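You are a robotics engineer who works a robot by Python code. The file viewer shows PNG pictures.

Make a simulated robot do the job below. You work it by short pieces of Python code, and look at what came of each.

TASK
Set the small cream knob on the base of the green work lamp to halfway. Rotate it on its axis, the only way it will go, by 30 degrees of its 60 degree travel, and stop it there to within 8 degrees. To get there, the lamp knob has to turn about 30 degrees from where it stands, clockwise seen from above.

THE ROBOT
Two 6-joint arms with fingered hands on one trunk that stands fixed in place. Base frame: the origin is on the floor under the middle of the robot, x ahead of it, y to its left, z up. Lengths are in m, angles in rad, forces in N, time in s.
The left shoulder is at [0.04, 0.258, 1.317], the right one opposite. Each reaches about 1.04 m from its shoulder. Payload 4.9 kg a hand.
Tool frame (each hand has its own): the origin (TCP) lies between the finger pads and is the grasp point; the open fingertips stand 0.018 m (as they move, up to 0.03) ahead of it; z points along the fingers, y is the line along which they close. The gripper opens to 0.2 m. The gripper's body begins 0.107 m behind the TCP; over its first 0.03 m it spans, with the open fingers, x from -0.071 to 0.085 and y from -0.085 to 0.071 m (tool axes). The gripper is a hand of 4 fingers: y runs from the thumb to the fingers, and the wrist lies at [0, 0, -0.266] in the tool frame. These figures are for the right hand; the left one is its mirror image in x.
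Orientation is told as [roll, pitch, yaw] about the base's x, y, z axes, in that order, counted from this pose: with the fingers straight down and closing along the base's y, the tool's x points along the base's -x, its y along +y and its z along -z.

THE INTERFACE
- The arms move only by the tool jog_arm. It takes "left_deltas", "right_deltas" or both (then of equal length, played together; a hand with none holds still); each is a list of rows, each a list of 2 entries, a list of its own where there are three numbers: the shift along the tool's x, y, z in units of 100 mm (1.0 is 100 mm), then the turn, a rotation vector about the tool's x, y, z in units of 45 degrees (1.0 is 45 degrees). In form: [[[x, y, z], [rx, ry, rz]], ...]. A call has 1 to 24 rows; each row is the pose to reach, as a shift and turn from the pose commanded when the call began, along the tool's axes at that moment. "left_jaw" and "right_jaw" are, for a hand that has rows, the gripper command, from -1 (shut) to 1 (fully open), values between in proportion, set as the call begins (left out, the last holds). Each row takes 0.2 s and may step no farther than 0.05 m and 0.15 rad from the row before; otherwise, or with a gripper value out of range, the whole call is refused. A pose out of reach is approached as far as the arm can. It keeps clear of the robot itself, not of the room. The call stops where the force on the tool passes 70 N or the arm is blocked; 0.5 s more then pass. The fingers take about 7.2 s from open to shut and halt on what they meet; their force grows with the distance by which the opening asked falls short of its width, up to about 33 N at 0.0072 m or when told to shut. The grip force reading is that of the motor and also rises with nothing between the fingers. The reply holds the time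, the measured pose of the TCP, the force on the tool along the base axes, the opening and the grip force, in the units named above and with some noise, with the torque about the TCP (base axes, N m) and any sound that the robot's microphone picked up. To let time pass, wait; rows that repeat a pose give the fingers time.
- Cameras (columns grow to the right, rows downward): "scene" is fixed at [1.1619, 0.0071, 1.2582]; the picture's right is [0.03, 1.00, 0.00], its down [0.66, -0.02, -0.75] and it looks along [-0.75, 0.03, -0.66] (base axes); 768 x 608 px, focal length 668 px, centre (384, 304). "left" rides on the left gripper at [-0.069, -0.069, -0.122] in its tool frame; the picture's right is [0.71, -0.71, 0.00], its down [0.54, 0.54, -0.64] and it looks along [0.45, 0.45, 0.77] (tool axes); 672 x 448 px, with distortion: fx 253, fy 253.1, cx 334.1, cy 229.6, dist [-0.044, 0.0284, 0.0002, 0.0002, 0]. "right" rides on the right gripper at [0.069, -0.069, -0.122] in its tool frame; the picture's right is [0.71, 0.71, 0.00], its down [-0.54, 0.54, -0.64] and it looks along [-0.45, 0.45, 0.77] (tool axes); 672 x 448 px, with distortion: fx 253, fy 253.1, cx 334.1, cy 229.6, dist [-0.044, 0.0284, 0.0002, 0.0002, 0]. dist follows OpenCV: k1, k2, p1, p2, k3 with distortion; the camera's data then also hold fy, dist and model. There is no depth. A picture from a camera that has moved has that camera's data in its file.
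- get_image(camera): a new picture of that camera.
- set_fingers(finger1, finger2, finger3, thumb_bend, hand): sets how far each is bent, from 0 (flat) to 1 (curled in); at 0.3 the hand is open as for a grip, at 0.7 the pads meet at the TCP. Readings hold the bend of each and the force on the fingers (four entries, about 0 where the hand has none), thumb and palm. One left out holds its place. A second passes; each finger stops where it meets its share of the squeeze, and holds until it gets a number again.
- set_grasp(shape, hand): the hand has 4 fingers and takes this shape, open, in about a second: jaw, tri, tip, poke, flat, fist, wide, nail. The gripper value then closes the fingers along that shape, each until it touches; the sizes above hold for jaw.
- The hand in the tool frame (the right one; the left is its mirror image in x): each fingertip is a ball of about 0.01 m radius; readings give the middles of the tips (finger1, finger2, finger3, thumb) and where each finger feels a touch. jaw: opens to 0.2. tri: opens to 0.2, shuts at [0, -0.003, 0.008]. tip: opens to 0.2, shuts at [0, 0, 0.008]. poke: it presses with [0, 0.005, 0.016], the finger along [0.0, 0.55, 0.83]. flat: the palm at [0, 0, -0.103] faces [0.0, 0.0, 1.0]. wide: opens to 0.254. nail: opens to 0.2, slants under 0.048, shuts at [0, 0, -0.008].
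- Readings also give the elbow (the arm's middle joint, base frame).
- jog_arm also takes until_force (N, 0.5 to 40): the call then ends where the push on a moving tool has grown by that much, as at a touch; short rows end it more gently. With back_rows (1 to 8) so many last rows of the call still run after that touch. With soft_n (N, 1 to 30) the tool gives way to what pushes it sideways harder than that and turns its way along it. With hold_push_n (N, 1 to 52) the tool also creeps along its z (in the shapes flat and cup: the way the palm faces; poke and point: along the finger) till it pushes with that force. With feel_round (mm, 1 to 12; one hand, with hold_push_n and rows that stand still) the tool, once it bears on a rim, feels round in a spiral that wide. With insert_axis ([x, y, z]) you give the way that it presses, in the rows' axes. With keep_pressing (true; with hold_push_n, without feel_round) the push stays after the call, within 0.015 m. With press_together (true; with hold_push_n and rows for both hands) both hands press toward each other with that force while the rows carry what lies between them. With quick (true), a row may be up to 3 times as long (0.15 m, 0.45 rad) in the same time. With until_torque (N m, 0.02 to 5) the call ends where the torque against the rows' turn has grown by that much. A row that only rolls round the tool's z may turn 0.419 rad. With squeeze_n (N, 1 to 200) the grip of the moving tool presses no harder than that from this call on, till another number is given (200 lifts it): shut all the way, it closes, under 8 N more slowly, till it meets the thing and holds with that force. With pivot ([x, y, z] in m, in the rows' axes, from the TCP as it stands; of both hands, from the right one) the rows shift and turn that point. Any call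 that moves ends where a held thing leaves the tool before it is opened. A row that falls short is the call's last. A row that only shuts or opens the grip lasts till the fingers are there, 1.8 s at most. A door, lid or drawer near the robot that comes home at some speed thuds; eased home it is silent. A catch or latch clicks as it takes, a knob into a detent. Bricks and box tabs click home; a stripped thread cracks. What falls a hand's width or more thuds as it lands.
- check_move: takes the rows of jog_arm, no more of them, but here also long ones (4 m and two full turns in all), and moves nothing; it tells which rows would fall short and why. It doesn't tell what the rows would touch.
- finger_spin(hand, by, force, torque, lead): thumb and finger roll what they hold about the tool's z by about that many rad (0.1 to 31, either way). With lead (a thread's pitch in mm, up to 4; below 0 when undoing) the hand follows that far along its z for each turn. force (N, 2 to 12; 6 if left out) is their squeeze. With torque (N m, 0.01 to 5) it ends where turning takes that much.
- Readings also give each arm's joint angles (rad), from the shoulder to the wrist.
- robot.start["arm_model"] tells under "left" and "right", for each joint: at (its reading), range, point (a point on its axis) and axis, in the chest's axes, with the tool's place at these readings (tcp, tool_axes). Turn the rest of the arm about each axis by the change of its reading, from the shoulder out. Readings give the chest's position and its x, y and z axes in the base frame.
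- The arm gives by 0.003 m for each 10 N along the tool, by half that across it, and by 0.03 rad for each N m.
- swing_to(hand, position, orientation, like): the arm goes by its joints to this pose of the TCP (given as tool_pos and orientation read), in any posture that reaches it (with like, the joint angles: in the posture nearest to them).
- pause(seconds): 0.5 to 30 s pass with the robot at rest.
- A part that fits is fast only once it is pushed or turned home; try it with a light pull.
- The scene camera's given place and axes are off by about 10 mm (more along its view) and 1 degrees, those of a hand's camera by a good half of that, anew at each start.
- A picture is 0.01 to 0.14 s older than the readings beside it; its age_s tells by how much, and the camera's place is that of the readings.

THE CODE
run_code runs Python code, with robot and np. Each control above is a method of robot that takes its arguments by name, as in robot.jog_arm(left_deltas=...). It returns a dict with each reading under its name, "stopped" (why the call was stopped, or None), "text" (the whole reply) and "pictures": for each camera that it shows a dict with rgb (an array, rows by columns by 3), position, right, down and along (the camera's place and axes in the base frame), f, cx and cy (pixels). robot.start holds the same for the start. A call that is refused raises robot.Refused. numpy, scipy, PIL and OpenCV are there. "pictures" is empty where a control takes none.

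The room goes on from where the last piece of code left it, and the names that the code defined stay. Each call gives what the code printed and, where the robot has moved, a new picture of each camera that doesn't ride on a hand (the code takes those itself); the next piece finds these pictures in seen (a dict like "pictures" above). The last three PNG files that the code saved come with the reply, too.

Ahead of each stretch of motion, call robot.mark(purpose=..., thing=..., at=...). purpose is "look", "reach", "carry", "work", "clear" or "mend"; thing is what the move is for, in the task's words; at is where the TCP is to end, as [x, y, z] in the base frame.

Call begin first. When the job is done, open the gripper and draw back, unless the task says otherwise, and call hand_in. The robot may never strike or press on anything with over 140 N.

Request:
begin()

```text
The code runs in /workdir/runs/start0.
t: 0.0
left_tool_pos: [0.6732, 0.3129, 0.8795]
left_orientation: [-0.001, 0.0, -0.002]
left_ft_force: [0.4, -0.8, -0.4]
left_wrist_torque: [0.0, 0.01, -0.04]
left_gripper_width: 0.1996
left_grip_force: 0.1
left_shape: jaw
left_bend: [0.3, 0.3, 0.3, 0.3]
left_finger forces: [0.0, 0.1, 0.0, 0.0, 0.1, 0.1]
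left_fingertips: [[-0.1107, -0.0002, 0.0076], [0.0003, 0.1103, 0.0086], [0.11, -0.0005, 0.0079], [0.0, -0.1095, 0.008]]
left_joint angles: [0.642, 0.105, 0.0, 1.278, 2.258, 2.485, -2.576]
left_elbow: [0.2873, 0.2979, 1.0426]
right_tool_pos: [0.6688, -0.2592, 0.8896]
right_orientation: [0.001, 0.0, 0.001]
right_ft_force: [0.1, -0.2, 0.1]
right_wrist_torque: [-0.02, -0.03, -0.03]
right_gripper_width: 0.2
right_grip_force: 0.2
right_shape: jaw
right_bend: [0.3, 0.3, 0.3, 0.3]
right_finger forces: [0.0, 0.0, 0.0, 0.0, 0.0, 0.0]
right_fingertips: [[0.1099, -0.0003, 0.0076], [-0.0003, 0.1088, 0.0082], [-0.1089, 0.0, 0.0075], [0.0008, -0.1102, 0.0073]]
right_joint angles: [0.635, 0.002, 0.0, 1.319, 2.115, 2.555, 0.543]
right_elbow: [0.2879, -0.2606, 1.0361]
chest position: [0.0003, -0.0002, 1.3165]
chest axes: [[1.0, 0.0, 0.0], [0.0, 1.0, 0.0], [0.0, 0.0, 1.0]]
at 0 s; pictures: scene
```

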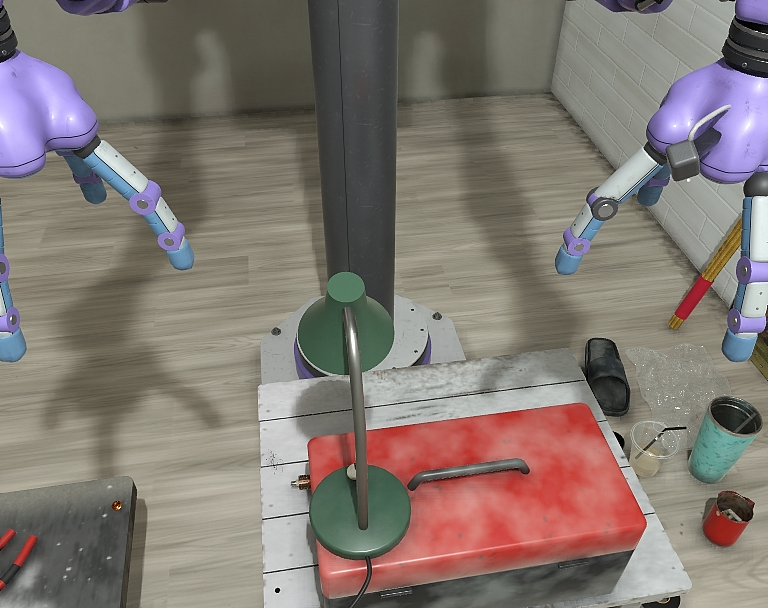

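```python
from PIL import Image
import cv2
print(robot.start.keys())
print(robot.start['arm_model'])
P={}
for c in ['scene','left','right']:
    r=robot.get_image(camera=c)
    p=r['pictures'][c]
    P[c]=p
    print(c,{k:v for k,v in p.items() if k!='rgb'})
Image.fromarray(P['left']['rgb']).resize((1344,896),Image.LANCZOS).save('l0.png')
Image.fromarray(P['right']['rgb']).resize((1344,896),Image.LANCZOS).save('r0.png')
Image.fromarray(P['scene']['rgb']).crop((270,250,470,608)).resize((800,1432),Image.LANCZOS).save('s0.png')
```

```text
dict_keys(['stopped', 'text', 't', 'left_tool_pos', 'left_orientation', 'left_ft_force', 'left_wrist_torque', 'left_gripper_width', 'left_grip_force', 'left_shape', 'left_bend', 'left_finger forces', 'left_fingertips', 'left_joint angles', 'left_elbow', 'right_tool_pos', 'right_orientation', 'right_ft_force', 'right_wrist_torque', 'right_gripper_width', 'right_grip_force', 'right_shape', 'right_bend', 'right_finger forces', 'right_fingertips', 'right_joint angles', 'right_elbow', 'chest position', 'chest axes', 'pictures', 'arm_model'])
{'left': {'at': [0.64298, 0.10542, 0.0, 1.27776, 2.25793, 2.4857, -2.57663], 'range': [[-1.15192, 2.96706], [-0.40143, 2.56563], [0.0, 0.0], [0.03491, 2.51327], [-2.86234, 2.86234], [-2.86234, 2.86234], [-3.00197, 3.00197]], 'point': [[0.04, 0.1817, 0.0], [0.04, 0.2581, 0.0], [0.1068, 0.2699, -0.0891], [0.2887, 0.2973, -0.2773], [0.4193, 0.3045, -0.2641], [0.6732, 0.3127, -0.171], [0.6732, 0.3127, -0.226]], 'axis': [[0.0, -1.0, 0.0], [0.8003, 0.0, 0.5996], [0.0, 0.0, 0.0], [0.0631, -0.9945, -0.0842], [-0.9384, -0.0304, -0.3441], [-0.7314, 0.4636, 0.5001], [-0.0001, 0.0, 1.0]], 'slides': [False, False, False, False, False, False, False], 'tcp': [0.6732, 0.3127, -0.4368], 'tool_axes': [[-1.0, 0.0, -0.0001],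 [0.0, 1.0, 0.0], [0.0001, 0.0, -1.0]]}, 'right': {'at': [0.63565, 0.00122, 0.0, 1.31877, 2.11499, 2.55499, 0.54297], 'range': [[-1.15192, 2.96706], [-0.40143, 2.56563], [0.0, 0.0], [0.03491, 2.51327], [-2.86234, 2.86234], [-2.86234, 2.86234], [-3.00197, 3.00197]], 'point': [[0.04, -0.1817, 0.0], [0.04, -0.2581, 0.0], [0.1065, -0.2582, -0.0901], [0.2879, -0.2586, -0.2808], [0.4182, -0.2586, -0.2635], [0.6691, -0.2587, -0.1623], [0.6691, -0.2587, -0.2173]], 'axis': [[0.0, -1.0, 0.0], [-0.8047, 0.0, -0.5937], [0.0, 0.0, 0.0], [-0.0007, -1.0, 0.001], [0.9273, -0.0003, 0.3743], [0.7414, 0.4473, -0.5002], [0.0, 0.0, -1.0]], 'slides': [False, False, False, False, False, False, False], 'tcp': [0.6691, -0.2587, -0.428], 'tool_axes': [[-1.0, 0.0001, 0.0], [0.0001, 1.0, 0.0], [0.0, 0.0, -1.0]]}}
scene {'position': array([1.1619, 0.0071, 1.2582]), 'right': array([0.0334, 0.9994, 0.    ]), 'down': array([ 0.6624, -0.0221, -0.7488]), 'along': array([-0.7484,  0.025 , -0.6628]), 'f': 667.5, 'cx': 384.0, 'cy': 304.0, 'age_s': 0.12}
left {'position': array([0.7417, 0.2452, 1.0021]), 'right': array([-7.075e-01, -7.067e-01,  3.000e-04]), 'down': array([-0.5411,  0.5421,  0.6429]), 'along': array([-0.4546,  0.4547, -0.7659]), 'f': 253.0, 'cx': 334.1, 'cy': 229.6, 'fy': 253.1, 'dist': array([-0.044 ,  0.0284,  0.0002,  0.0002,  0.    ]), 'model': 'radial', 'age_s': 0.117}
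right {'position': array([ 0.6005, -0.3282,  1.012 ]), 'right': array([-7.075e-01,  7.067e-01, -3.000e-04]), 'down': array([0.5411, 0.542 , 0.6431]), 'along': array([ 0.4547,  0.4548, -0.7658]), 'f': 253.0, 'cx': 334.1, 'cy': 229.6, 'fy': 253.1, 'dist': array([-0.044 ,  0.0284,  0.0002,  0.0002,  0.    ]), 'model': 'radial', 'age_s': 0.112}
at 0 s; pictures: l0.png, r0.png, s0.png
```

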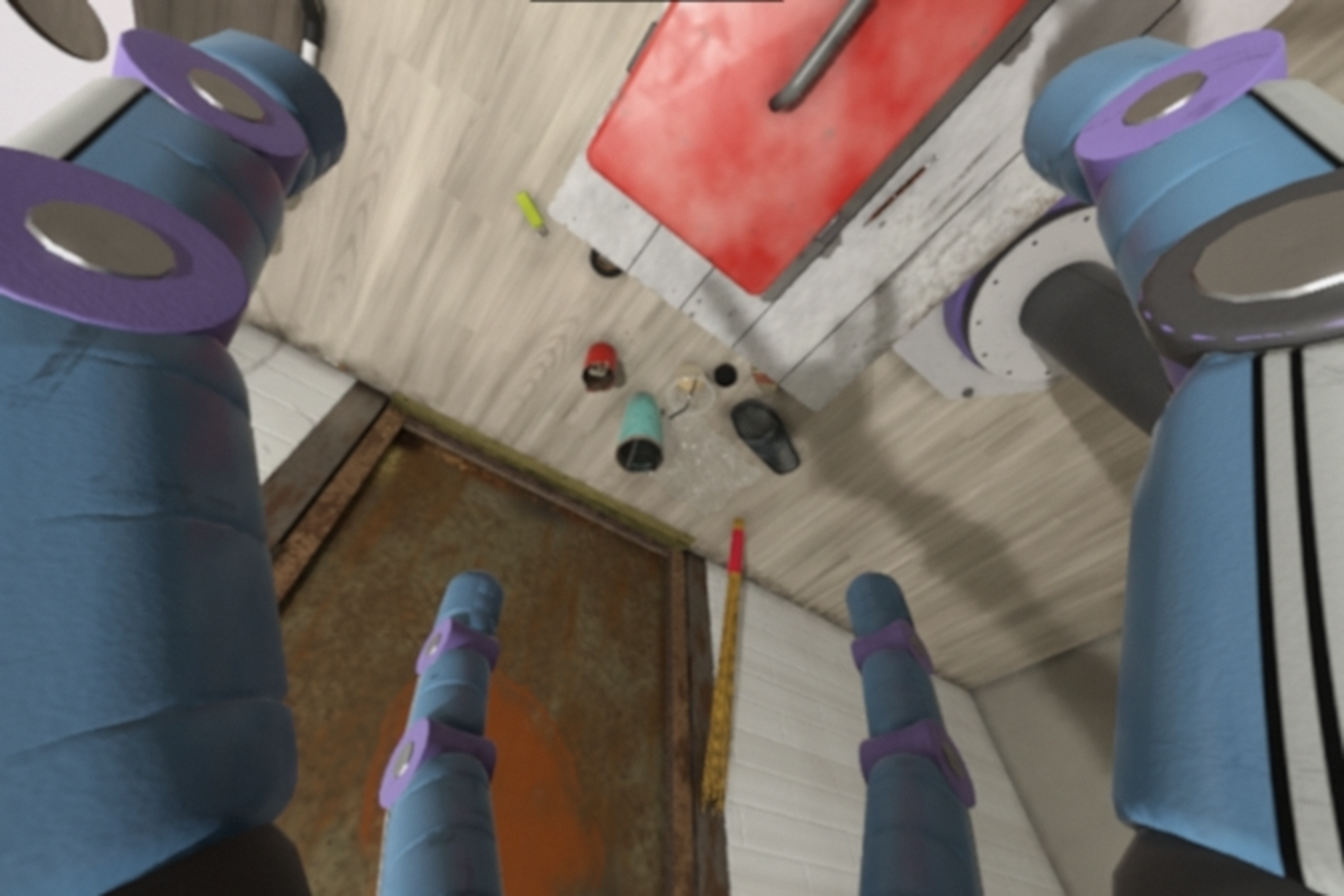

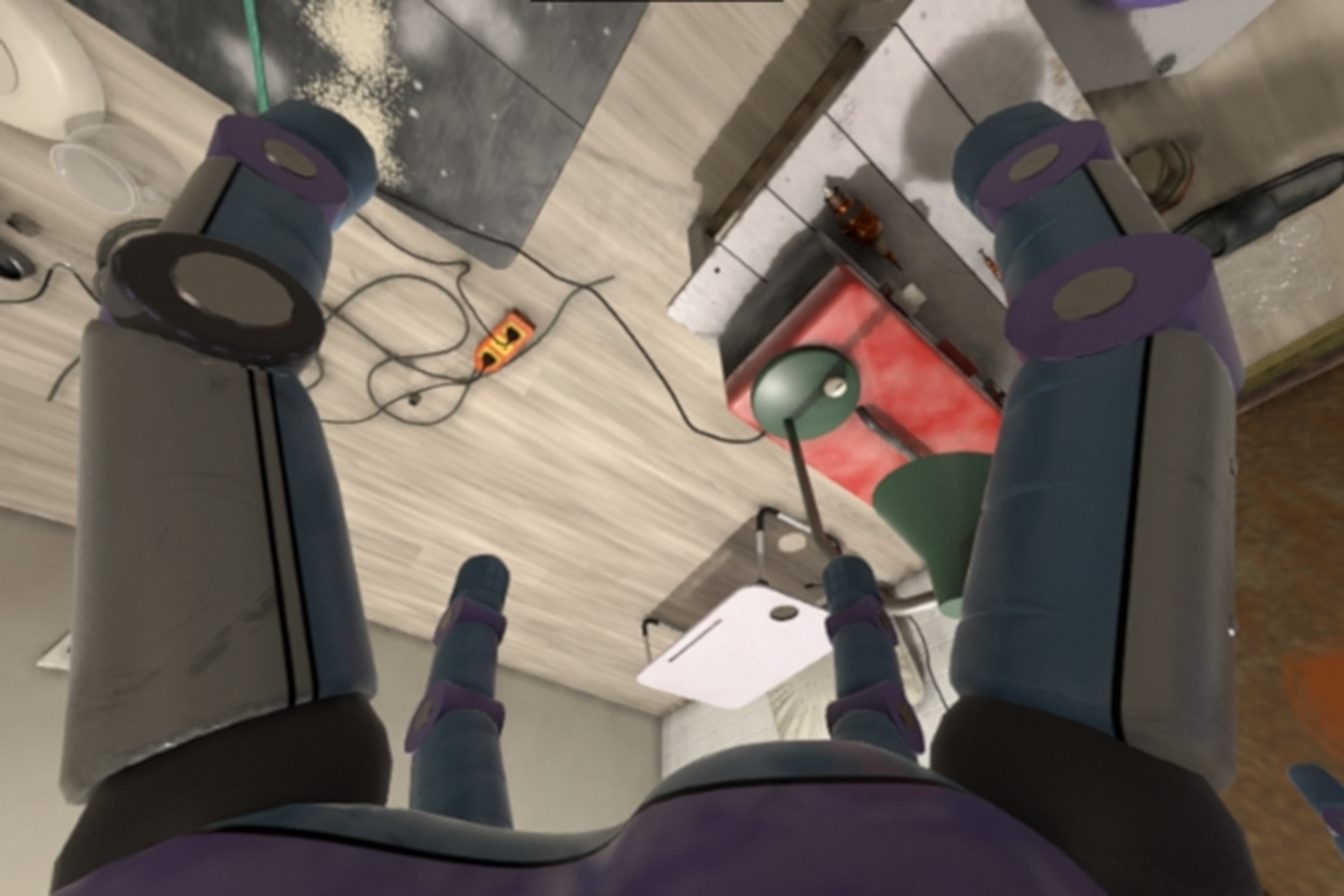

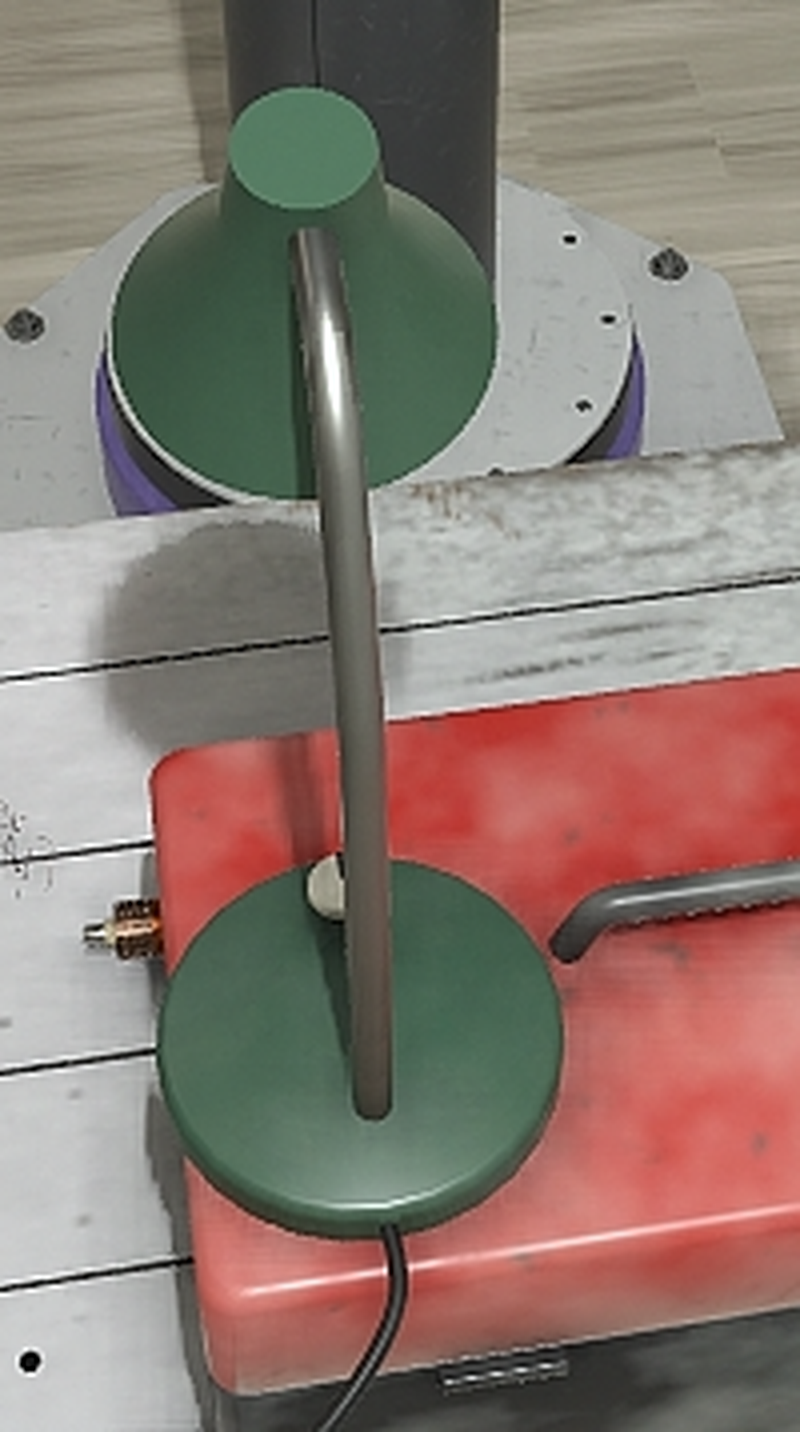

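```python
def ray(p,u,v):
    if 'dist' in p:
        K=np.array([[p['f'],0,p['cx']],[0,p['fy'],p['cy']],[0,0,1]])
        x,y=cv2.undistortPointsIter(np.array([[[u,v]]],float),K,np.array(p['dist']),None,None,(3,100,1e-9))[0,0]
    else:
        x,y=(u-p['cx'])/p['f'],(v-p['cy'])/p['f']
    d=x*np.array(p['right'])+y*np.array(p['down'])+np.array(p['along'])
    return np.array(p['position']),d/np.linalg.norm(d)
def proj(p,X):
    X=np.atleast_2d(X)-np.array(p['position'])
    c=np.stack([X@p['right'],X@p['down'],X@p['along']],1)
    if 'dist' in p:
        K=np.array([[p['f'],0,p['cx']],[0,p['fy'],p['cy']],[0,0,1]])
        return cv2.projectPoints(c,np.zeros(3),np.zeros(3),K,np.array(p['dist']))[0][:,0]
    return c[:,:2]/c[:,2:]*p['f']+[p['cx'],p['cy']]
def tri(rs):
    A=np.zeros((3,3));b=np.zeros(3)
    for o,d in rs:
        M=np.eye(3)-np.outer(d,d);A+=M;b+=M@o
    X=np.linalg.solve(A,b)
    return X,[np.linalg.norm(np.cross(X-o,d)) for o,d in rs]
def onz(p,u,v,z):
    o,d=ray(p,u,v);return o+d*(z-o[2])/d[2]
def avg(cam,n=8):
    ps=[robot.get_image(camera=cam)['pictures'][cam] for i in range(n)]
    p=dict(ps[0]);p['rgb']=np.mean([q['rgb'].astype(float) for q in ps],0).round().astype(np.uint8)
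    for k in ['position','right','down','along']: p[k]=np.mean([q[k] for q in ps],0)
    return p
def crop(p,box,s,name):
    im=Image.fromarray(p['rgb']).crop(box);im=im.resize((im.width*s,im.height*s),Image.BICUBIC);im.save(name)
S0=avg('scene');R0=avg('right')
crop(S0,(300,440,420,570),8,'s1.png')
crop(R0,(360,160,520,320),7,'r1.png')
crop(R0,(370,165,440,230),14,'r2.png')
```

```text
at 0 s; pictures: s1.png, r1.png, r2.png
```

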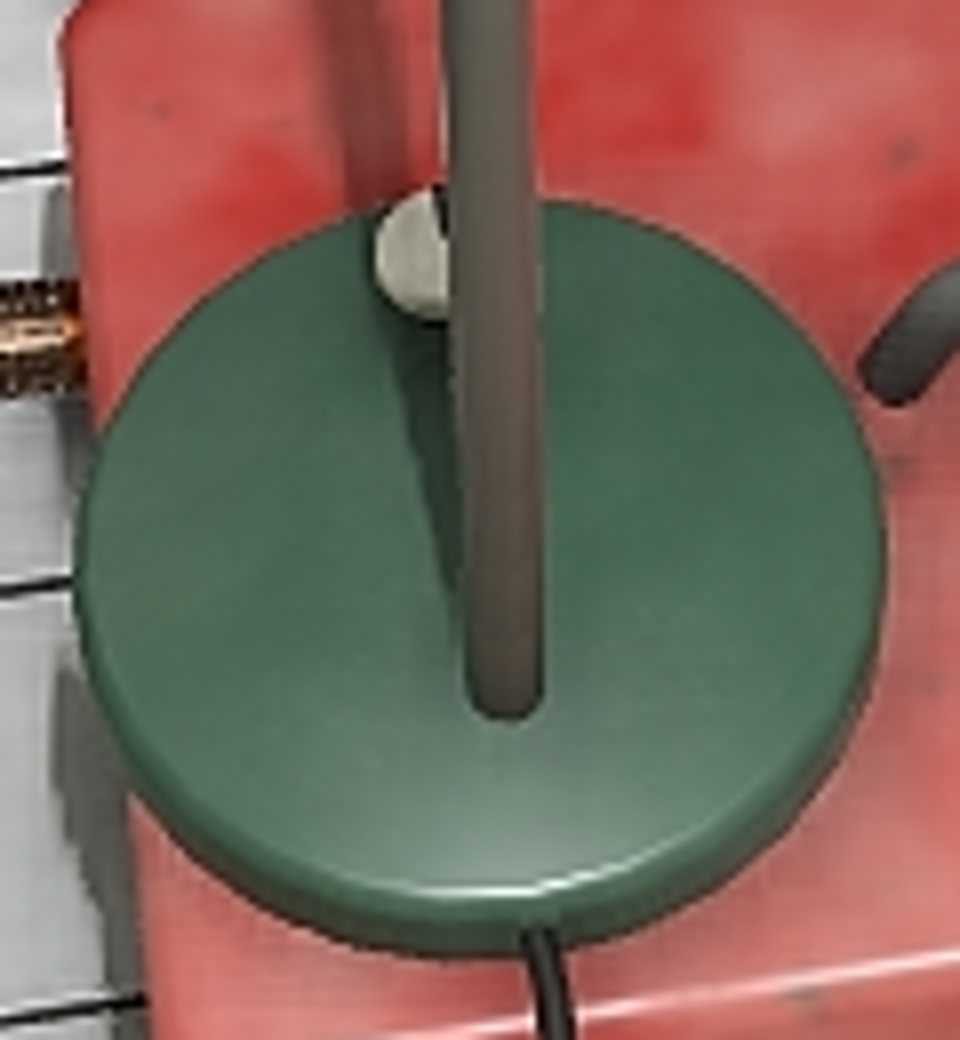

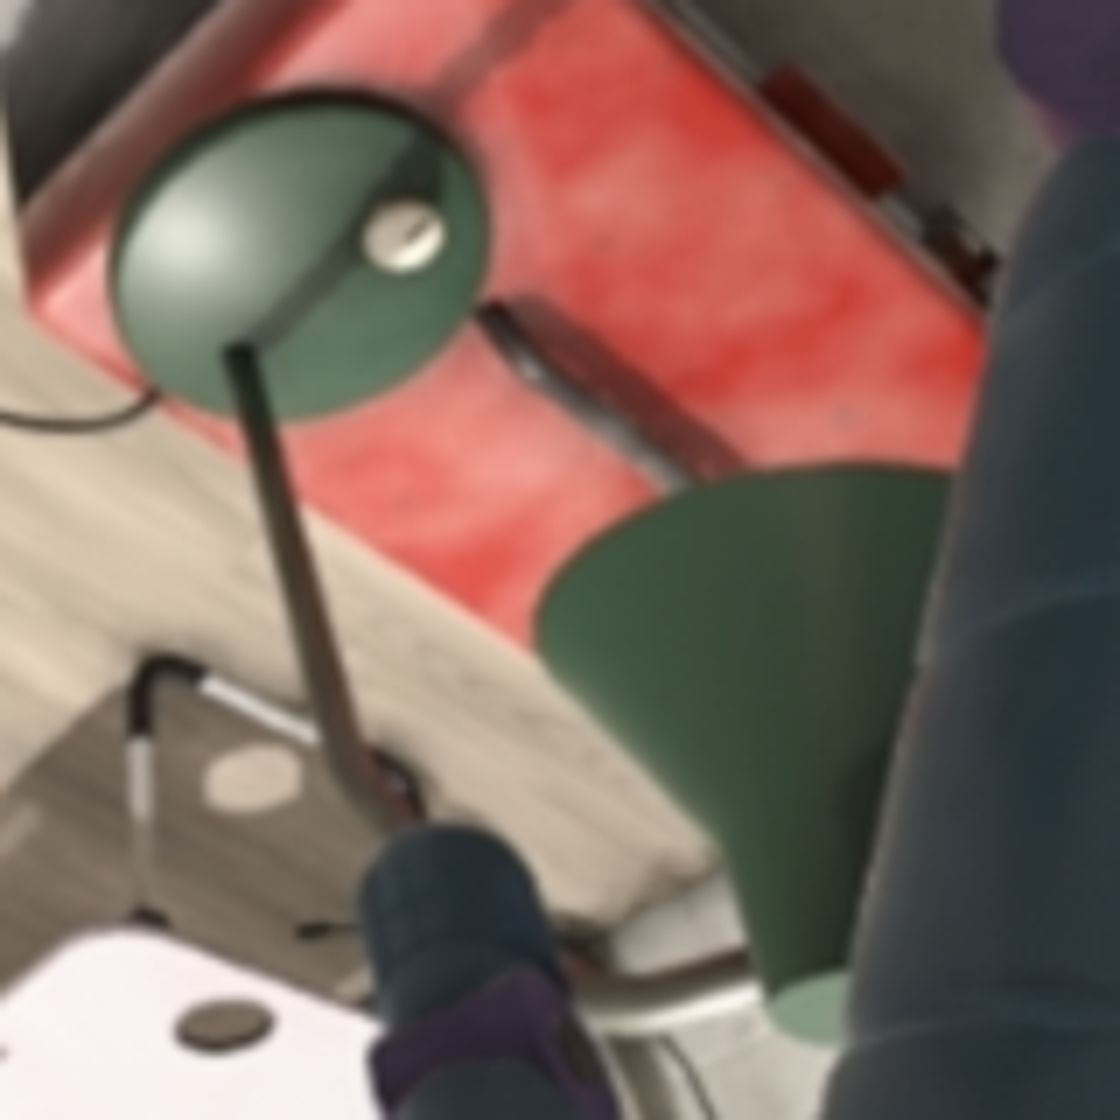

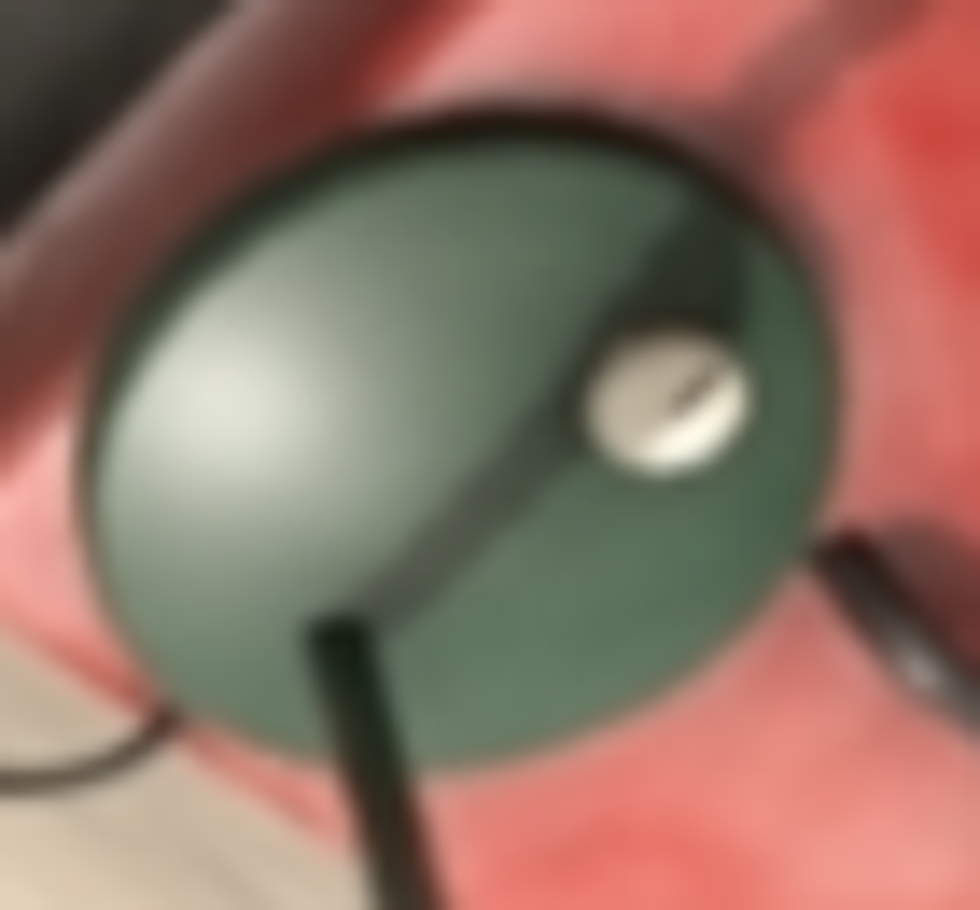

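```python
np.set_printoptions(precision=4,suppress=True)
for n,a,b in [('knob',(355.9,470.9),(417.6,193.7)),('stem',(363.1,526.2),(394.3,210.4)),('shadetop',(346,287),(480,303)),('cord',(367.3,557),(382.5,216.3)),('handle',(411.5,487.5),(430.3,204.5))]:
    print(n,tri([ray(S0,*a),ray(R0,*b)]))
L0=avg('left')
print('handle2',tri([ray(S0,525,470),ray(L0,389,52)]))
print('boxcorner',tri([ray(S0,588,403),ray(L0,379,147)]))
print('boxcorner2',tri([ray(S0,645,519),ray(L0,294,79)]))
print('cart corner',tri([ray(S0,569,349),ray(L0,408,205)]))
crop(S0,(280,260,420,400),8,'s1.png')
```

```text
knob (array([ 0.678 , -0.0088,  0.5591]), [np.float64(0.0038971098897692836), np.float64(0.003897109889769173)])
stem (array([0.7437, 0.0004, 0.5446]), [np.float64(0.005525998637008337), np.float64(0.005525998637008509)])
shadetop (array([ 0.661 , -0.014 ,  0.8365]), [np.float64(0.0011778824906013567), np.float64(0.0011778824906014942)])
cord (array([0.7768, 0.004 , 0.5329]), [np.float64(0.004488975166982642), np.float64(0.004488975166982701)])
handle (array([0.6797, 0.0614, 0.5237]), [np.float64(0.005039552743198446), np.float64(0.005039552743198401)])
handle2 (array([0.6514, 0.2104, 0.5073]), [np.float64(0.0008047226419137707), np.float64(0.0008047226419136726)])
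boxcorner (array([0.5379, 0.3236, 0.5053]), [np.float64(0.002215150136864051), np.float64(0.0022151501368638925)])
boxcorner2 (array([0.7346, 0.3444, 0.5171]), [np.float64(0.002360181461706537), np.float64(0.002360181461706519)])
cart corner (array([0.2222, 0.4124, 0.2942]), [np.float64(0.0013057585386381664), np.float64(0.0013057585386381085)])
at 0 s; pictures: s1.png
```

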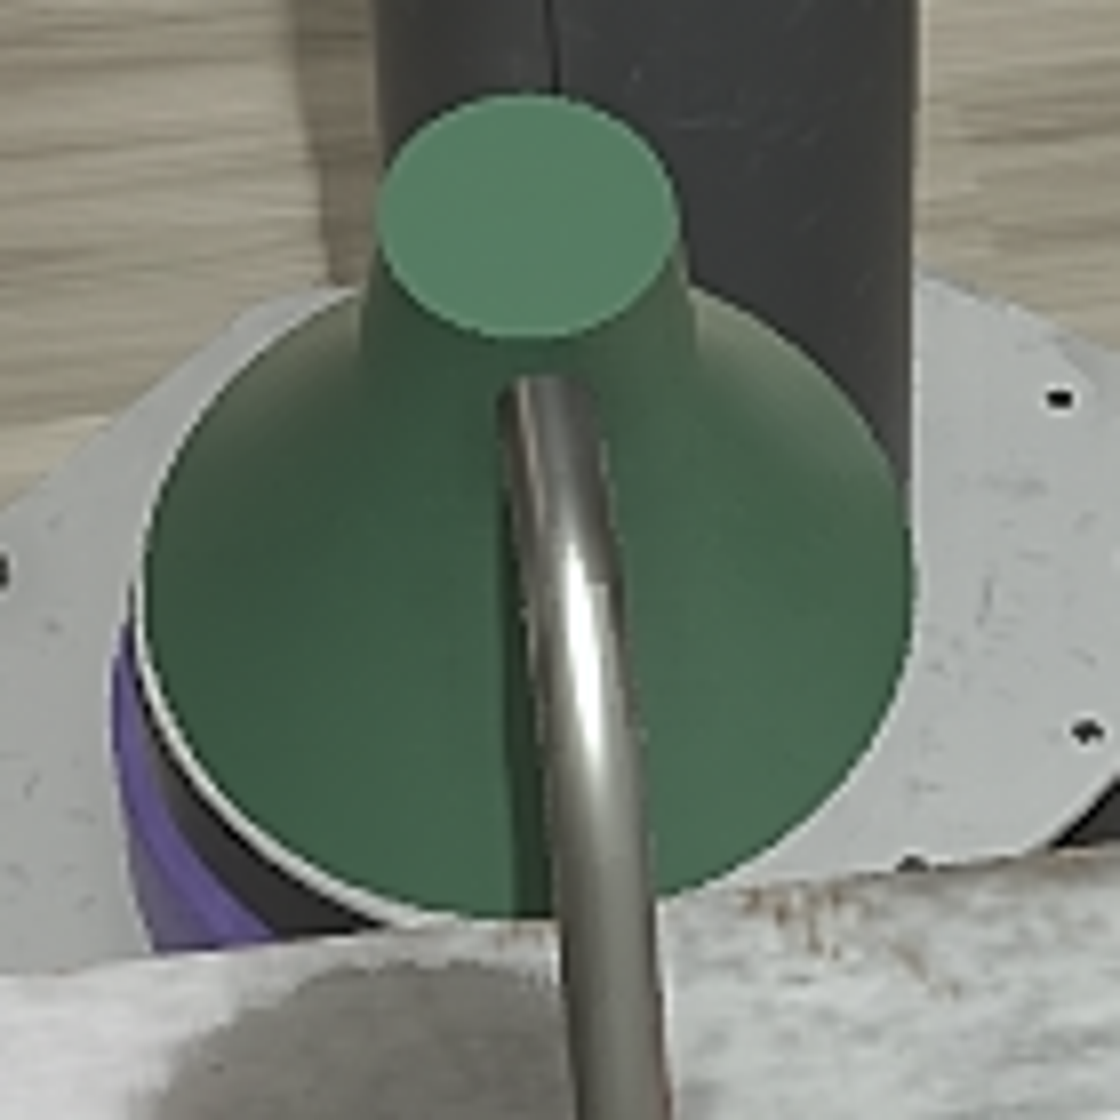

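```python
from scipy.spatial.transform import Rotation as Rot
from scipy.optimize import least_squares
from PIL import ImageDraw
R00=np.diag([-1.,1,-1])
def Rof(o): return Rot.from_euler('xyz',o).as_matrix()@R00
st=robot.start
tips={}
for h in ['left','right']:
    R=Rof(st[h+'_orientation']);tips[h]=np.array(st[h+'_tool_pos'])+np.array([[.11,0,.008],[0,.11,.008],[-.11,0,.008],[0,-.11,.008]])@R.T
    print(h,proj(S0,tips[h]))
tiles=[]
W=Image.new('RGB',(1440,960))
k=0;TP=[]
for h in ['left','right']:
    for X in tips[h]:
        u,v=proj(S0,X)[0]
        if 0<u<768:
            b=(int(u)-24,int(v)-24,int(u)+24,int(v)+24)
            im=Image.fromarray(S0['rgb']).crop(b).resize((480,480),Image.BICUBIC)
            d=ImageDraw.Draw(im);r=0.01*667.5/((X-S0['position'])@S0['along'])*10
            cu,cv_=(u-b[0])*10,(v-b[1])*10
            d.ellipse((cu-r,cv_-r,cu+r,cv_+r),outline='red')
            W.paste(im,(k%3*480,k//3*480));k+=1;TP.append((X,b));print(X,b)
W.save('tips.png')
im=Image.fromarray(R0['rgb']).resize((1344,896),Image.BICUBIC);d=ImageDraw.Draw(im)
def ballout(p,X,r=0.01):
    v=X-p['position'];L=np.linalg.norm(v);v/=L;a=np.cross(v,[0.1,0.2,1]);a/=np.linalg.norm(a);b=np.cross(v,a)
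    t=np.linspace(0,2*np.pi,40)[:,None]
    return proj(p,X+r*L/np.sqrt(L*L-r*r)*(np.cos(t)*a+np.sin(t)*b))
for X in tips['right']:
    d.line([tuple(q*2) for q in ballout(R0,X)],fill='red')
im.save('r1.png')
```

```text
left [[651.9591 197.3339]
 [805.418  258.4886]
 [740.9914 342.9707]
 [574.9189 262.7929]]
right [[108.6729 196.7018]
 [196.5116 259.1207]
 [ 32.6273 346.9928]
 [-46.076  264.3814]]
[0.5632 0.3131 0.8715] (627, 173, 675, 221)
[0.7832 0.3127 0.8715] (716, 318, 764, 366)
[0.673  0.2029 0.8716] (550, 238, 598, 286)
[ 0.5588 -0.2593  0.8816] (84, 172, 132, 220)
[ 0.6687 -0.1492  0.8817] (172, 235, 220, 283)
[ 0.7788 -0.2591  0.8816] (8, 322, 56, 370)
at 0 s; pictures: tips.png, r1.png
```

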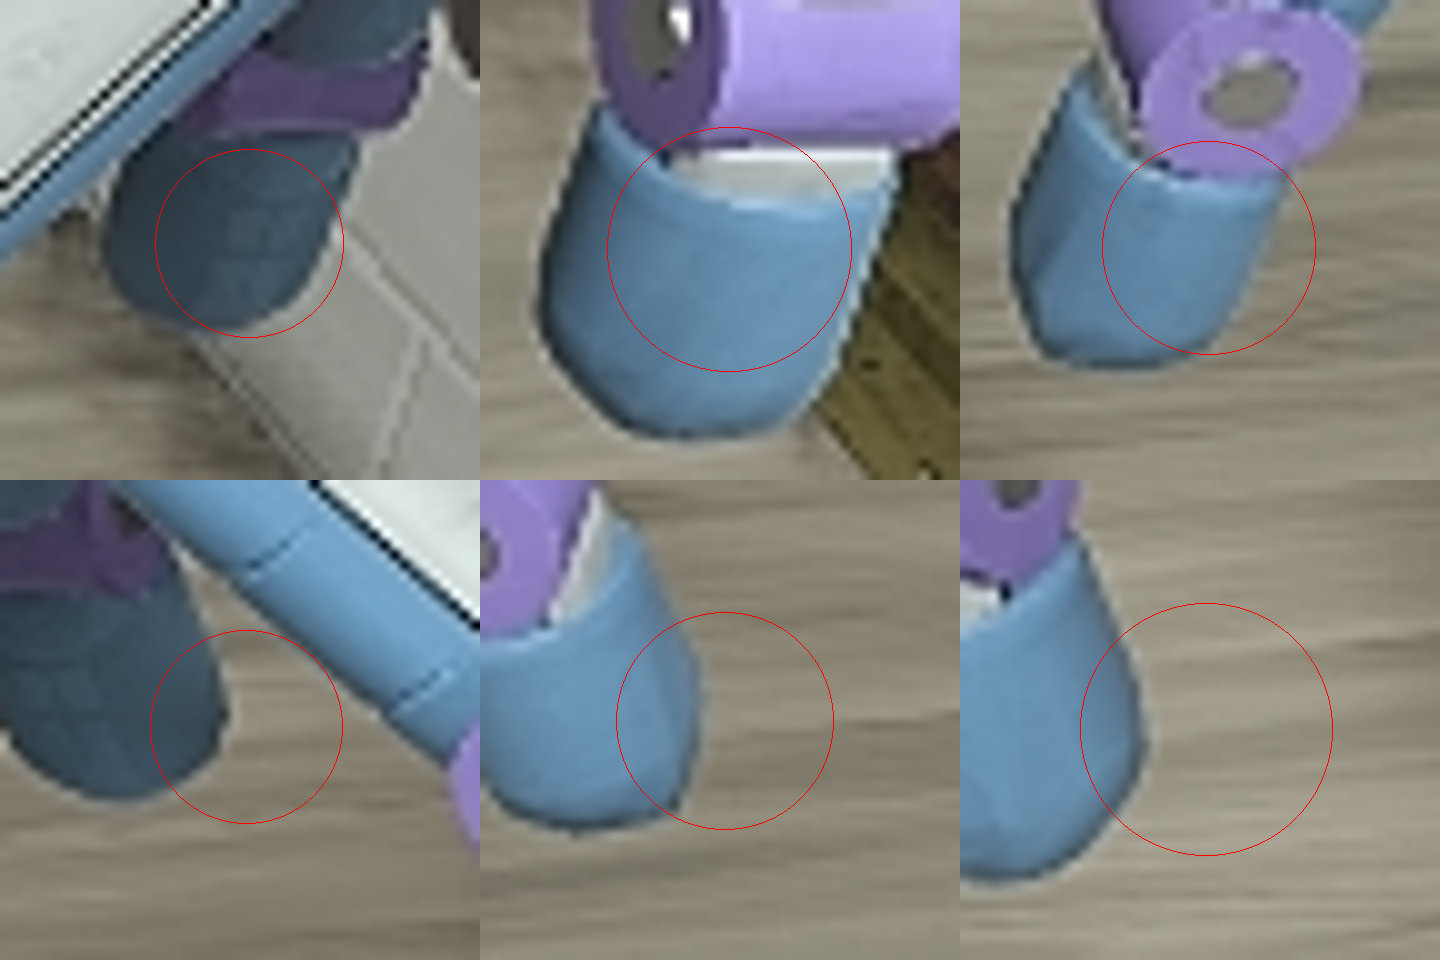

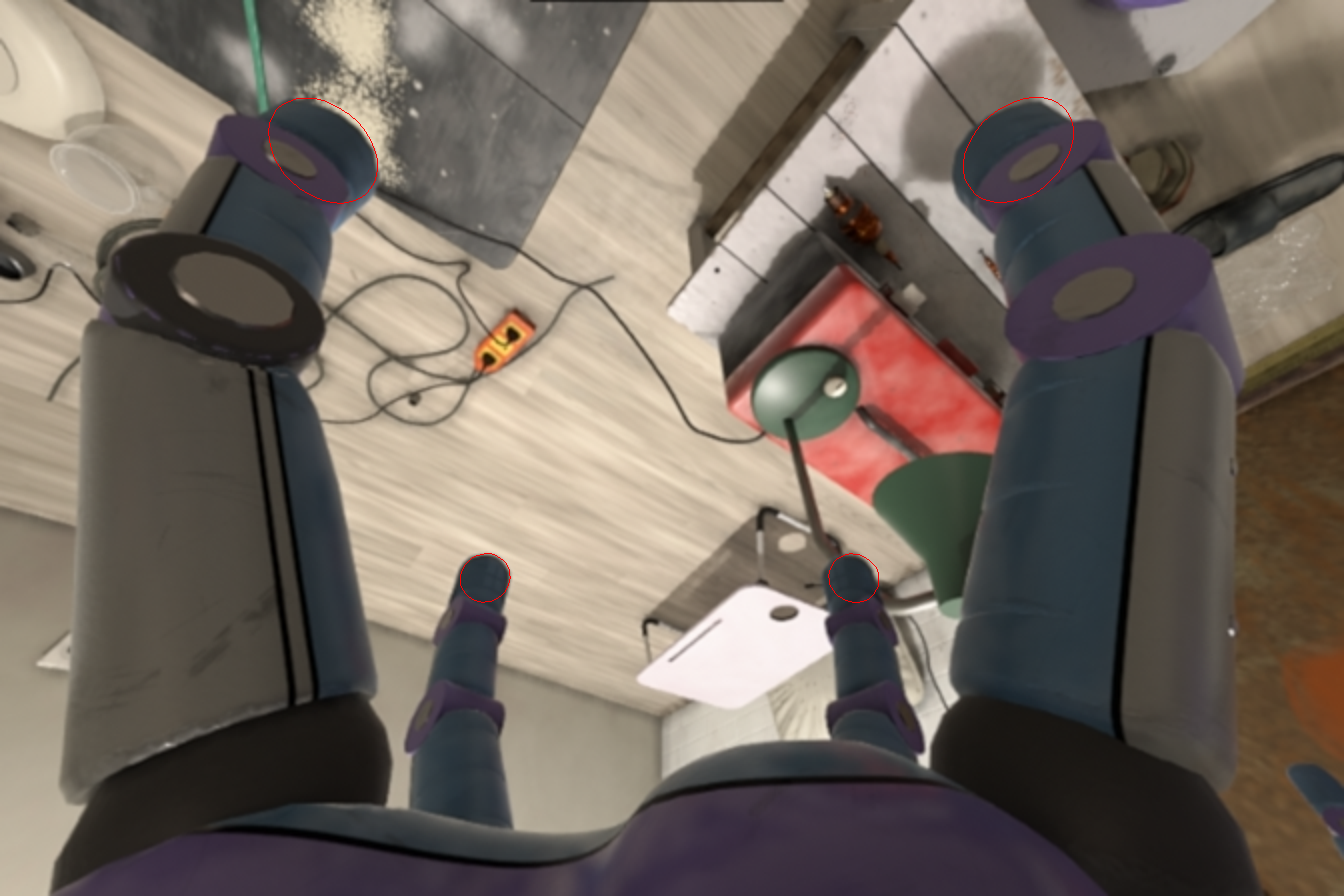

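```python
def corr(p,c):
    A=np.stack([p['right'],p['down'],p['along']],1)
    U,_,Vt=np.linalg.svd(A);A=U@Vt
    q=dict(p);q['position']=p['position']+A@c[:3];B=A@Rot.from_rotvec(c[3:]).as_matrix()
    q['right'],q['down'],q['along']=B.T
    return q
stip=np.array([(648,195.5),(736.8,347.5),(566.5,263.5),(94.8,193),(182.2,259),(11.5,348)])
rtip=np.array([(1012,152),(849,580),(482,579),(319,153)])/2
print(proj(R0,tips['right'])*2)
feats=[('knob',(355.9,470.9),(417.6,193.7),None),('stem',(363.1,526.2),(394.3,210.4),None),('shadetop',(346.1,287),(480,303),None),('cord',(367.3,557),(382.5,216.3),None),('handle',(411.5,487.5),(430.3,204.5),None),
('hole',(278,590.5),(358.5,135.3),None),('bolt',(276,331),(583,32),None),
('h2',(525,470),None,(389,52)),('cc',(569,349),None,(408,205))]
X0=[tri([ray(S0,*a),ray(R0,*b) if b else ray(L0,*c)])[0] for n,a,b,c in feats]
def res(x):
    s,r,l=corr(S0,x[:6]),corr(R0,x[6:12]),corr(L0,x[12:18])
    e=[x[:3]/[.01,.01,.02],x[3:6]/.017,x[6:9]/.005,x[9:12]/.008,x[12:15]/.005,x[15:18]/.008]
    e.append((proj(s,np.array([t[0] for t in TP]))-stip).ravel()/1.2)
    e.append((proj(r,tips['right'])-rtip).ravel()/np.repeat([2,.8,.8,2],2))
    for (n,a,b,c),X in zip(feats,x[18:].reshape(-1,3)):
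        e.append(proj(s,X)[0]-a)
        e.append((proj(r,X)[0]-b)/(2 if n=='shadetop' else .7) if b else proj(l,X)[0]-c)
    return np.concatenate(e)
sol=least_squares(res,np.r_[np.zeros(18),np.ravel(X0)],loss='soft_l1')
print(sol.x[:18].reshape(3,6),sol.fun.round(1))
for f,X in zip(feats,sol.x[18:].reshape(-1,3)): print(f[0],X)
cS,cR=sol.x[:6],sol.x[6:12]
Sc,Rc=corr(S0,cS),corr(R0,cR)
def fitcircle(obs,c0,r0,tilt=False):
    def f(x):
        n=np.array([x[4],x[5],1.]) if tilt else np.array([0,0,1.]);n/=np.linalg.norm(n);e=[]
        for p,u,v in obs:
            o,d=ray(p,u,v);X=o+d*((x[:3]-o)@n)/(d@n);e.append(np.linalg.norm(X-x[:3])-x[3])
        return np.array(e)
    s=least_squares(f,np.r_[c0,r0,0,0]);return s.x,np.abs(s.fun).max()
obs=[(Sc,280+u/8,260+v/8) for u,v in [(145,580),(190,430),(290,320),(200,750),(330,868),(500,917),(700,885),(840,775),(915,580),(880,450),(770,325)]]+[(Rc,360+u/7,160+v/7) for u,v in [(535,630),(560,562),(620,515),(700,483),(780,466),(860,461),(945,468)]]
print('shade rim',fitcircle(obs,[.64,-.01,.75],.053,True))
obs=[(Sc,300+u/8,440+v/8) for u,v in [(78,560),(130,385),(250,260),(600,208),(750,280),(850,410),(884,550),(480,905),(250,835),(740,810)]]+[(Rc,370+u/14,165+v/14) for u,v in [(95,500),(140,660),(260,750),(450,772),(650,710),(780,580),(836,400),(500,132),(250,222)]]
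print('base top',fitcircle(obs,[.71,0,.545],.06))
for uv in [(309,438),(323,572),(588,403),(645,519)]: print('box',onz(Sc,*uv,0.523))
```

```text
[[1015.0733  152.9438]
 [ 853.5961  577.9516]
 [ 485.4767  577.7155]
 [ 326.2426  153.3828]]
[[ 0.0095 -0.001   0.0122 -0.0002  0.0004 -0.0034]
 [ 0.0014 -0.0014  0.0006 -0.0048  0.0003 -0.0042]
 [-0.0037  0.0001  0.0007 -0.0007 -0.0032 -0.0022]] [  0.9  -0.1   0.6  -0.    0.   -0.2   0.3  -0.3   0.1  -0.6   0.   -0.5
  -0.7   0.    0.1  -0.1  -0.4  -0.3  -0.3   1.4  -0.   -1.1   1.4   0.1
  -0.3   1.4  -0.1  -0.4   0.1  -0.1   0.2   1.    0.6  -0.1  -0.5  -0.6
  -0.2   0.1  -0.3   0.3   0.5   0.2   0.3  -0.3  -0.6  -0.2  -0.2   0.5
   2.9   0.5  -0.2   0.2   0.4   0.1   0.3  -0.3  -0.6  -0.2  -0.4   0.2
   0.7   0.1   0.7 -48.9  -0.6  -0.3  -0.1  -0.1  -0.2   0.    0.    0.
   0.    0. ]
knob [ 0.6757 -0.0009  0.556 ]
stem [0.7417 0.0079 0.5427]
shadetop [ 0.6563 -0.0033  0.8337]
cord [0.7745 0.0116 0.5318]
handle [0.6775 0.0689 0.5211]
hole [ 0.722  -0.1134  0.3461]
bolt [ 0.4041 -0.113   0.6341]
h2 [0.6574 0.2158 0.5228]
cc [0.2444 0.4105 0.3196]
shade rim (array([ 0.6339, -0.006 ,  0.753 ,  0.0515,  0.3027,  0.0297]), np.float64(0.0007741412393143868))
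base top (array([0.7106, 0.0035, 0.5342, 0.0602, 0.    , 0.    ]), np.float64(0.0021355600631511734))
box [ 0.5988 -0.0642  0.523 ]
box [ 0.7861 -0.0385  0.523 ]
box [0.5495 0.3259 0.523 ]
box [0.7313 0.3476 0.523 ]
at 0 s; pictures: none, as the robot has not moved
```

```python
feats=[f for f in feats if f[0]!='bolt']
X0=[tri([ray(S0,*a),ray(R0,*b) if b else ray(L0,*c)])[0] for n,a,b,c in feats]
sol=least_squares(res,np.r_[np.zeros(18),np.ravel(X0)],loss='soft_l1')
print(sol.x[:18].reshape(3,6))
for f,X in zip(feats,sol.x[18:].reshape(-1,3)): print(f[0],X)
cS,cR=sol.x[:6],sol.x[6:12]
Sc,Rc=corr(S0,cS),corr(R0,cR)
T0=np.array(st['right_tool_pos'])
for n,uv in [('mcp',(85,145)),('pip',(146,199)),('dip',(171,238)),('tip',(182,259)),('palm edge',(97,120)),('palm',(70,80)),('neck',(20,52))]:
    o,d=ray(Sc,*uv);X=o+d*(T0[0]-o[0])/d[0];print(n,R00.T@(X-T0))
AM=st['arm_model']['right'];CH=np.array([0,0,1.3168])
def fk(q):
    R=np.eye(3);t=np.zeros(3);pts=[]
    for i in range(7):
        p=np.array(AM['point'][i]);a=np.array(AM['axis'][i]);pts.append(R@p+t+CH)
        if np.linalg.norm(a)>0:
            Ri=Rot.from_rotvec(a/np.linalg.norm(a)*(q[i]-AM['at'][i])).as_matrix()
            t=t+R@(p-Ri@p);R=R@Ri
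    return R@np.array(AM['tcp'])+t+CH,R@R00,np.array(pts)
idx=[0,1,3,4,5,6];rng=np.array(AM['range'])[idx]
def ik(T,R,q0):
    def f(x):
        q=np.zeros(7);q[idx]=x;t,r,_=fk(q)
        return np.r_[t-T,0.3*Rot.from_matrix(r@R.T).as_rotvec()]
    s=least_squares(f,np.clip(np.array(q0)[idx],rng[:,0]+1e-4,rng[:,1]-1e-4),bounds=(rng[:,0],rng[:,1]))
    q=np.zeros(7);q[idx]=s.x;return q,np.linalg.norm(s.fun)
def Rg(phi,th,up=1):
    ph,t=np.radians([phi,th])
    z=np.array([-np.cos(ph)*np.sin(t),-np.sin(ph)*np.sin(t),-np.cos(t)])
    x=up*np.array([-np.cos(ph)*np.cos(t),-np.sin(ph)*np.cos(t),np.sin(t)])
    return np.stack([x,np.cross(z,x),z],1)
def slerp(Ra,Rb,s): return Ra@Rot.from_rotvec(s*Rot.from_matrix(Ra.T@Rb).as_rotvec()).as_matrix()
K=np.array([0.676,-0.001,0.553])
for up in [1,-1]:
  for th in [40,50,60]:
    for phi in [-70,-85,-100,-115,-130,-150]:
        q=np.array(AM['at']);R=Rg(phi,th,up);em=0
        for s in np.linspace(0.1,1,10):
            q,e=ik(T0+(K-T0)*s,slerp(R00,R,s),q);em=max(em,e)
        print(up,th,phi,q.round(2),round(e,4),round(em,4))
```

```text
[[ 0.0106 -0.0044  0.0121 -0.006  -0.0012 -0.0046]
 [ 0.0017 -0.0004  0.0005 -0.0001 -0.0009 -0.0022]
 [-0.0043  0.0001  0.0008 -0.0007 -0.004  -0.0024]]
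knob [ 0.6757 -0.0007  0.5533]
stem [0.7419 0.008  0.5398]
shadetop [ 0.6565 -0.0032  0.8332]
cord [0.7747 0.0118 0.5287]
handle [0.6776 0.0693 0.5182]
hole [ 0.7221 -0.114   0.3397]
h2 [0.6576 0.2163 0.5202]
cc [0.2326 0.4158 0.302 ]
mcp [ 0.      0.0568 -0.1059]
pip [ 0.      0.0926 -0.0553]
dip [ 0.      0.105  -0.0147]
tip [0.     0.1099 0.0088]
palm edge [ 0.      0.0721 -0.1269]
palm [ 0.      0.0614 -0.1586]
neck [ 0.      0.0326 -0.1795]
1 40 -70 [ 0.6  -0.24  0.    0.6   2.86  1.51  2.45] 0.1456 0.1456
1 40 -85 [ 0.53 -0.26  0.    0.69  2.86  1.38  2.77] 0.1414 0.1414
1 40 -100 [ 0.45 -0.27  0.    0.8   2.86  1.28  3.  ] 0.1337 0.1337
1 40 -115 [ 0.35 -0.27  0.    0.98  2.86  1.34  3.  ] 0.1491 0.1491
1 40 -130 [ 0.26 -0.27  0.    1.13  2.86  1.37  3.  ] 0.191 0.191
1 40 -150 [ 0.15 -0.29  0.    1.3   2.86  1.36  3.  ] 0.2676 0.2676
1 50 -70 [ 0.57 -0.23  0.    0.68  2.86  1.65  2.37] 0.184 0.184
1 50 -85 [ 0.48 -0.26  0.    0.8   2.86  1.48  2.72] 0.1833 0.1833
1 50 -100 [ 0.39 -0.29  0.    0.9   2.86  1.31  3.  ] 0.176 0.176
1 50 -115 [ 0.29 -0.29  0.    1.07  2.86  1.34  3.  ] 0.1839 0.1839
1 50 -130 [ 0.2  -0.3   0.    1.21  2.86  1.33  3.  ] 0.2154 0.2154
1 50 -150 [ 0.04 -0.36  0.    1.42  2.86  1.25  3.  ] 0.2797 0.2797
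1 60 -70 [ 0.56 -0.22  0.    0.74  2.86  1.79  2.28] 0.2232 0.2232
1 60 -85 [ 0.44 -0.26  0.    0.89  2.86  1.58  2.66] 0.2264 0.2264
1 60 -100 [ 0.34 -0.31  0.    0.99  2.86  1.34  3.  ] 0.22 0.22
1 60 -115 [ 0.24 -0.32  0.    1.15  2.86  1.33  3.  ] 0.223 0.223
1 60 -130 [ 0.14 -0.34  0.    1.29  2.86  1.29  3.  ] 0.2454 0.2454
1 60 -150 [-0.02 -0.4   0.    1.48  2.86  1.19  3.  ] 0.2963 0.2963
-1 40 -70 [ 0.6  -0.24  0.    0.6   2.86  1.51 -0.69] 0.1456 0.1456
-1 40 -85 [ 0.53 -0.26  0.    0.69  2.86  1.38 -0.37] 0.1414 0.1414
-1 40 -100 [ 0.46 -0.28  0.    0.75  2.86  1.2  -0.03] 0.1318 0.1318
-1 40 -115 [ 0.42 -0.3   0.    0.75  2.86  0.97  0.33] 0.1141 0.1141
-1 40 -130 [ 0.41 -0.3   0.    0.66  2.86  0.69  0.71] 0.0862 0.0862
-1 40 -150 [ 0.47 -0.28  0.    0.46  2.86  0.35  1.2 ] 0.0328 0.0328
-1 50 -70 [ 0.57 -0.23  0.    0.68  2.86  1.65 -0.77] 0.184 0.184
-1 50 -85 [ 0.48 -0.26  0.    0.8   2.86  1.48 -0.43] 0.1833 0.1833
-1 50 -100 [ 0.4  -0.3   0.    0.87  2.86  1.24 -0.05] 0.175 0.175
-1 50 -115 [ 0.35 -0.32  0.    0.84  2.86  0.91  0.36] 0.1555 0.1555
-1 50 -130 [ 0.62 -0.13  0.    0.17  1.47 -0.58  2.91] 0.0109 0.0975
-1 50 -150 [ 0.64 -0.2   0.    0.03  2.18 -0.26  2.27] 0.0056 0.0444
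-1 60 -70 [ 0.56 -0.22  0.    0.74  2.86  1.79 -0.86] 0.2232 0.2232
-1 60 -85 [ 0.44 -0.26  0.    0.89  2.86  1.58 -0.48] 0.2264 0.2264
-1 60 -100 [ 0.34 -0.32  0.    0.97  2.86  1.28 -0.06] 0.2195 0.2195
-1 60 -115 [ 0.3  -0.35  0.    0.86  2.86  0.79  0.46] 0.1978 0.1978
-1 60 -130 [ 0.57 -0.11  0.    0.17  1.84 -0.68  2.62] 0.0249 0.1294
-1 60 -150 [ 0.52 -0.19  0.    0.17  2.41 -0.44  2.11] 0.0062 0.0506
at 0 s; pictures: none, as the robot has not moved
```

```python
def setarm(h):
    global AM
    AM=st['arm_model'][h]
def allik(T,R):
    out=[]
    for q5 in [-2,0,2]:
        for q6 in [-1.2,1.2]:
            for q7 in [-2,2]:
                q,e=ik(T,R,[0.5,0,0,0.6,q5,q6,q7])
                if e<2e-3 and not any(np.abs(q-o).max()<0.1 for o in out): out.append(q)
    return out
K=np.array([0.676,-0.001,0.551])
import time;t0=time.time()
for h,phis in [('right',[-60,-75,-90,-105,-120,-135]),('left',[75,105,135])]:
  setarm(h)
  for th in [40,50]:
    for phi in phis:
        R=Rg(phi,th,1 if h=='right' else -1)
        print(h,th,phi,[q.round(2).tolist() for q in allik(K-0.008*R[:,2],R)])
setarm('right');print(time.time()-t0)
```

```text
right 40 -60 []
right 40 -75 []
right 40 -90 []
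right 40 -105 []
right 40 -120 []
right 40 -135 [[0.52, -0.18, 0.0, 0.43, -2.65, 0.58, -2.96], [0.52, -0.18, 0.0, 0.43, 0.79, -0.58, 0.48]]
right 50 -60 []
right 50 -75 []
right 50 -90 []
right 50 -105 []
right 50 -120 []
right 50 -135 [[0.56, -0.14, 0.0, 0.25, -1.96, 0.52, 2.7], [0.65, -0.14, 0.0, 0.09, -1.78, 0.5, 2.52], [0.56, -0.14, 0.0, 0.25, 1.44, -0.52, -0.18], [0.65, -0.14, 0.0, 0.09, 1.62, -0.5, -0.37]]
left 40 75 []
left 40 105 []
left 40 135 [[0.52, -0.18, 0.0, 0.42, -2.65, 0.58, -2.96], [0.52, -0.18, 0.0, 0.43, 0.79, -0.58, 0.48]]
left 50 75 []
left 50 105 []
left 50 135 [[0.57, -0.14, 0.0, 0.24, -1.95, 0.51, 2.69], [0.64, -0.14, 0.0, 0.1, -1.79, 0.5, 2.54], [0.57, -0.14, 0.0, 0.24, 1.45, -0.51, -0.19], [0.64, -0.14, 0.0, 0.1, 1.6, -0.5, -0.35]]
3.5658130645751953
at 0 s; pictures: none, as the robot has not moved
```

```python
def plane(p,a,b):
    o,d1=ray(p,*a);_,d2=ray(p,*b);return o,np.cross(d1,d2)
o,n=plane(Rc,(257,130),(323.5,0))
for uv in [(133,484),(125,606)]:
    o2,d=ray(Sc,*uv);print('side table edge',o2+d*((o-o2)@n)/(d@n))
obs=[(Sc,280+u/8,260+v/8) for u,v in [(145,580),(190,430),(290,320),(200,750),(330,868),(500,917),(700,885),(840,775),(915,580),(880,450),(770,325)]]+[(Rc,360+u/7,160+v/7) for u,v in [(535,630),(560,562),(620,515),(700,483),(780,466),(860,461),(945,468)]]
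sh,_=fitcircle(obs,[.64,-.01,.75],.053,True);print(sh)
for uv in [(421,132),(460,167),(499,203),(364,204)]: print('box edge R',onz(Rc,*uv,0.505),onz(Rc,*uv,0.495))
for uv in [(309,439),(400,425.5),(500,413),(307,460)]: print('box edge S',onz(Sc,*uv,0.517))
crop(R0,(350,80,520,230),7,'r1.png')
crop(S0,(560,0,768,220),5,'s1.png')
```

```text
side table edge [ 0.5    -0.3851  0.2716]
side table edge [ 0.6979 -0.3526  0.2518]
[ 0.6343 -0.006   0.7522  0.0514  0.3022  0.0338]
box edge R [ 0.5991 -0.0844  0.505 ] [ 0.5991 -0.0796  0.495 ]
box edge R [0.5797 0.0404 0.505 ] [0.5793 0.0477 0.495 ]
box edge R [0.5568 0.1955 0.505 ] [0.5559 0.2058 0.495 ]
box edge R [ 0.7924 -0.033   0.505 ] [ 0.7962 -0.0272  0.495 ]
box edge S [ 0.5987 -0.0648  0.517 ]
box edge S [0.5794 0.0589 0.517 ]
box edge S [0.5615 0.1998 0.517 ]
box edge S [ 0.6323 -0.0656  0.517 ]
at 0 s; pictures: r1.png, s1.png
```

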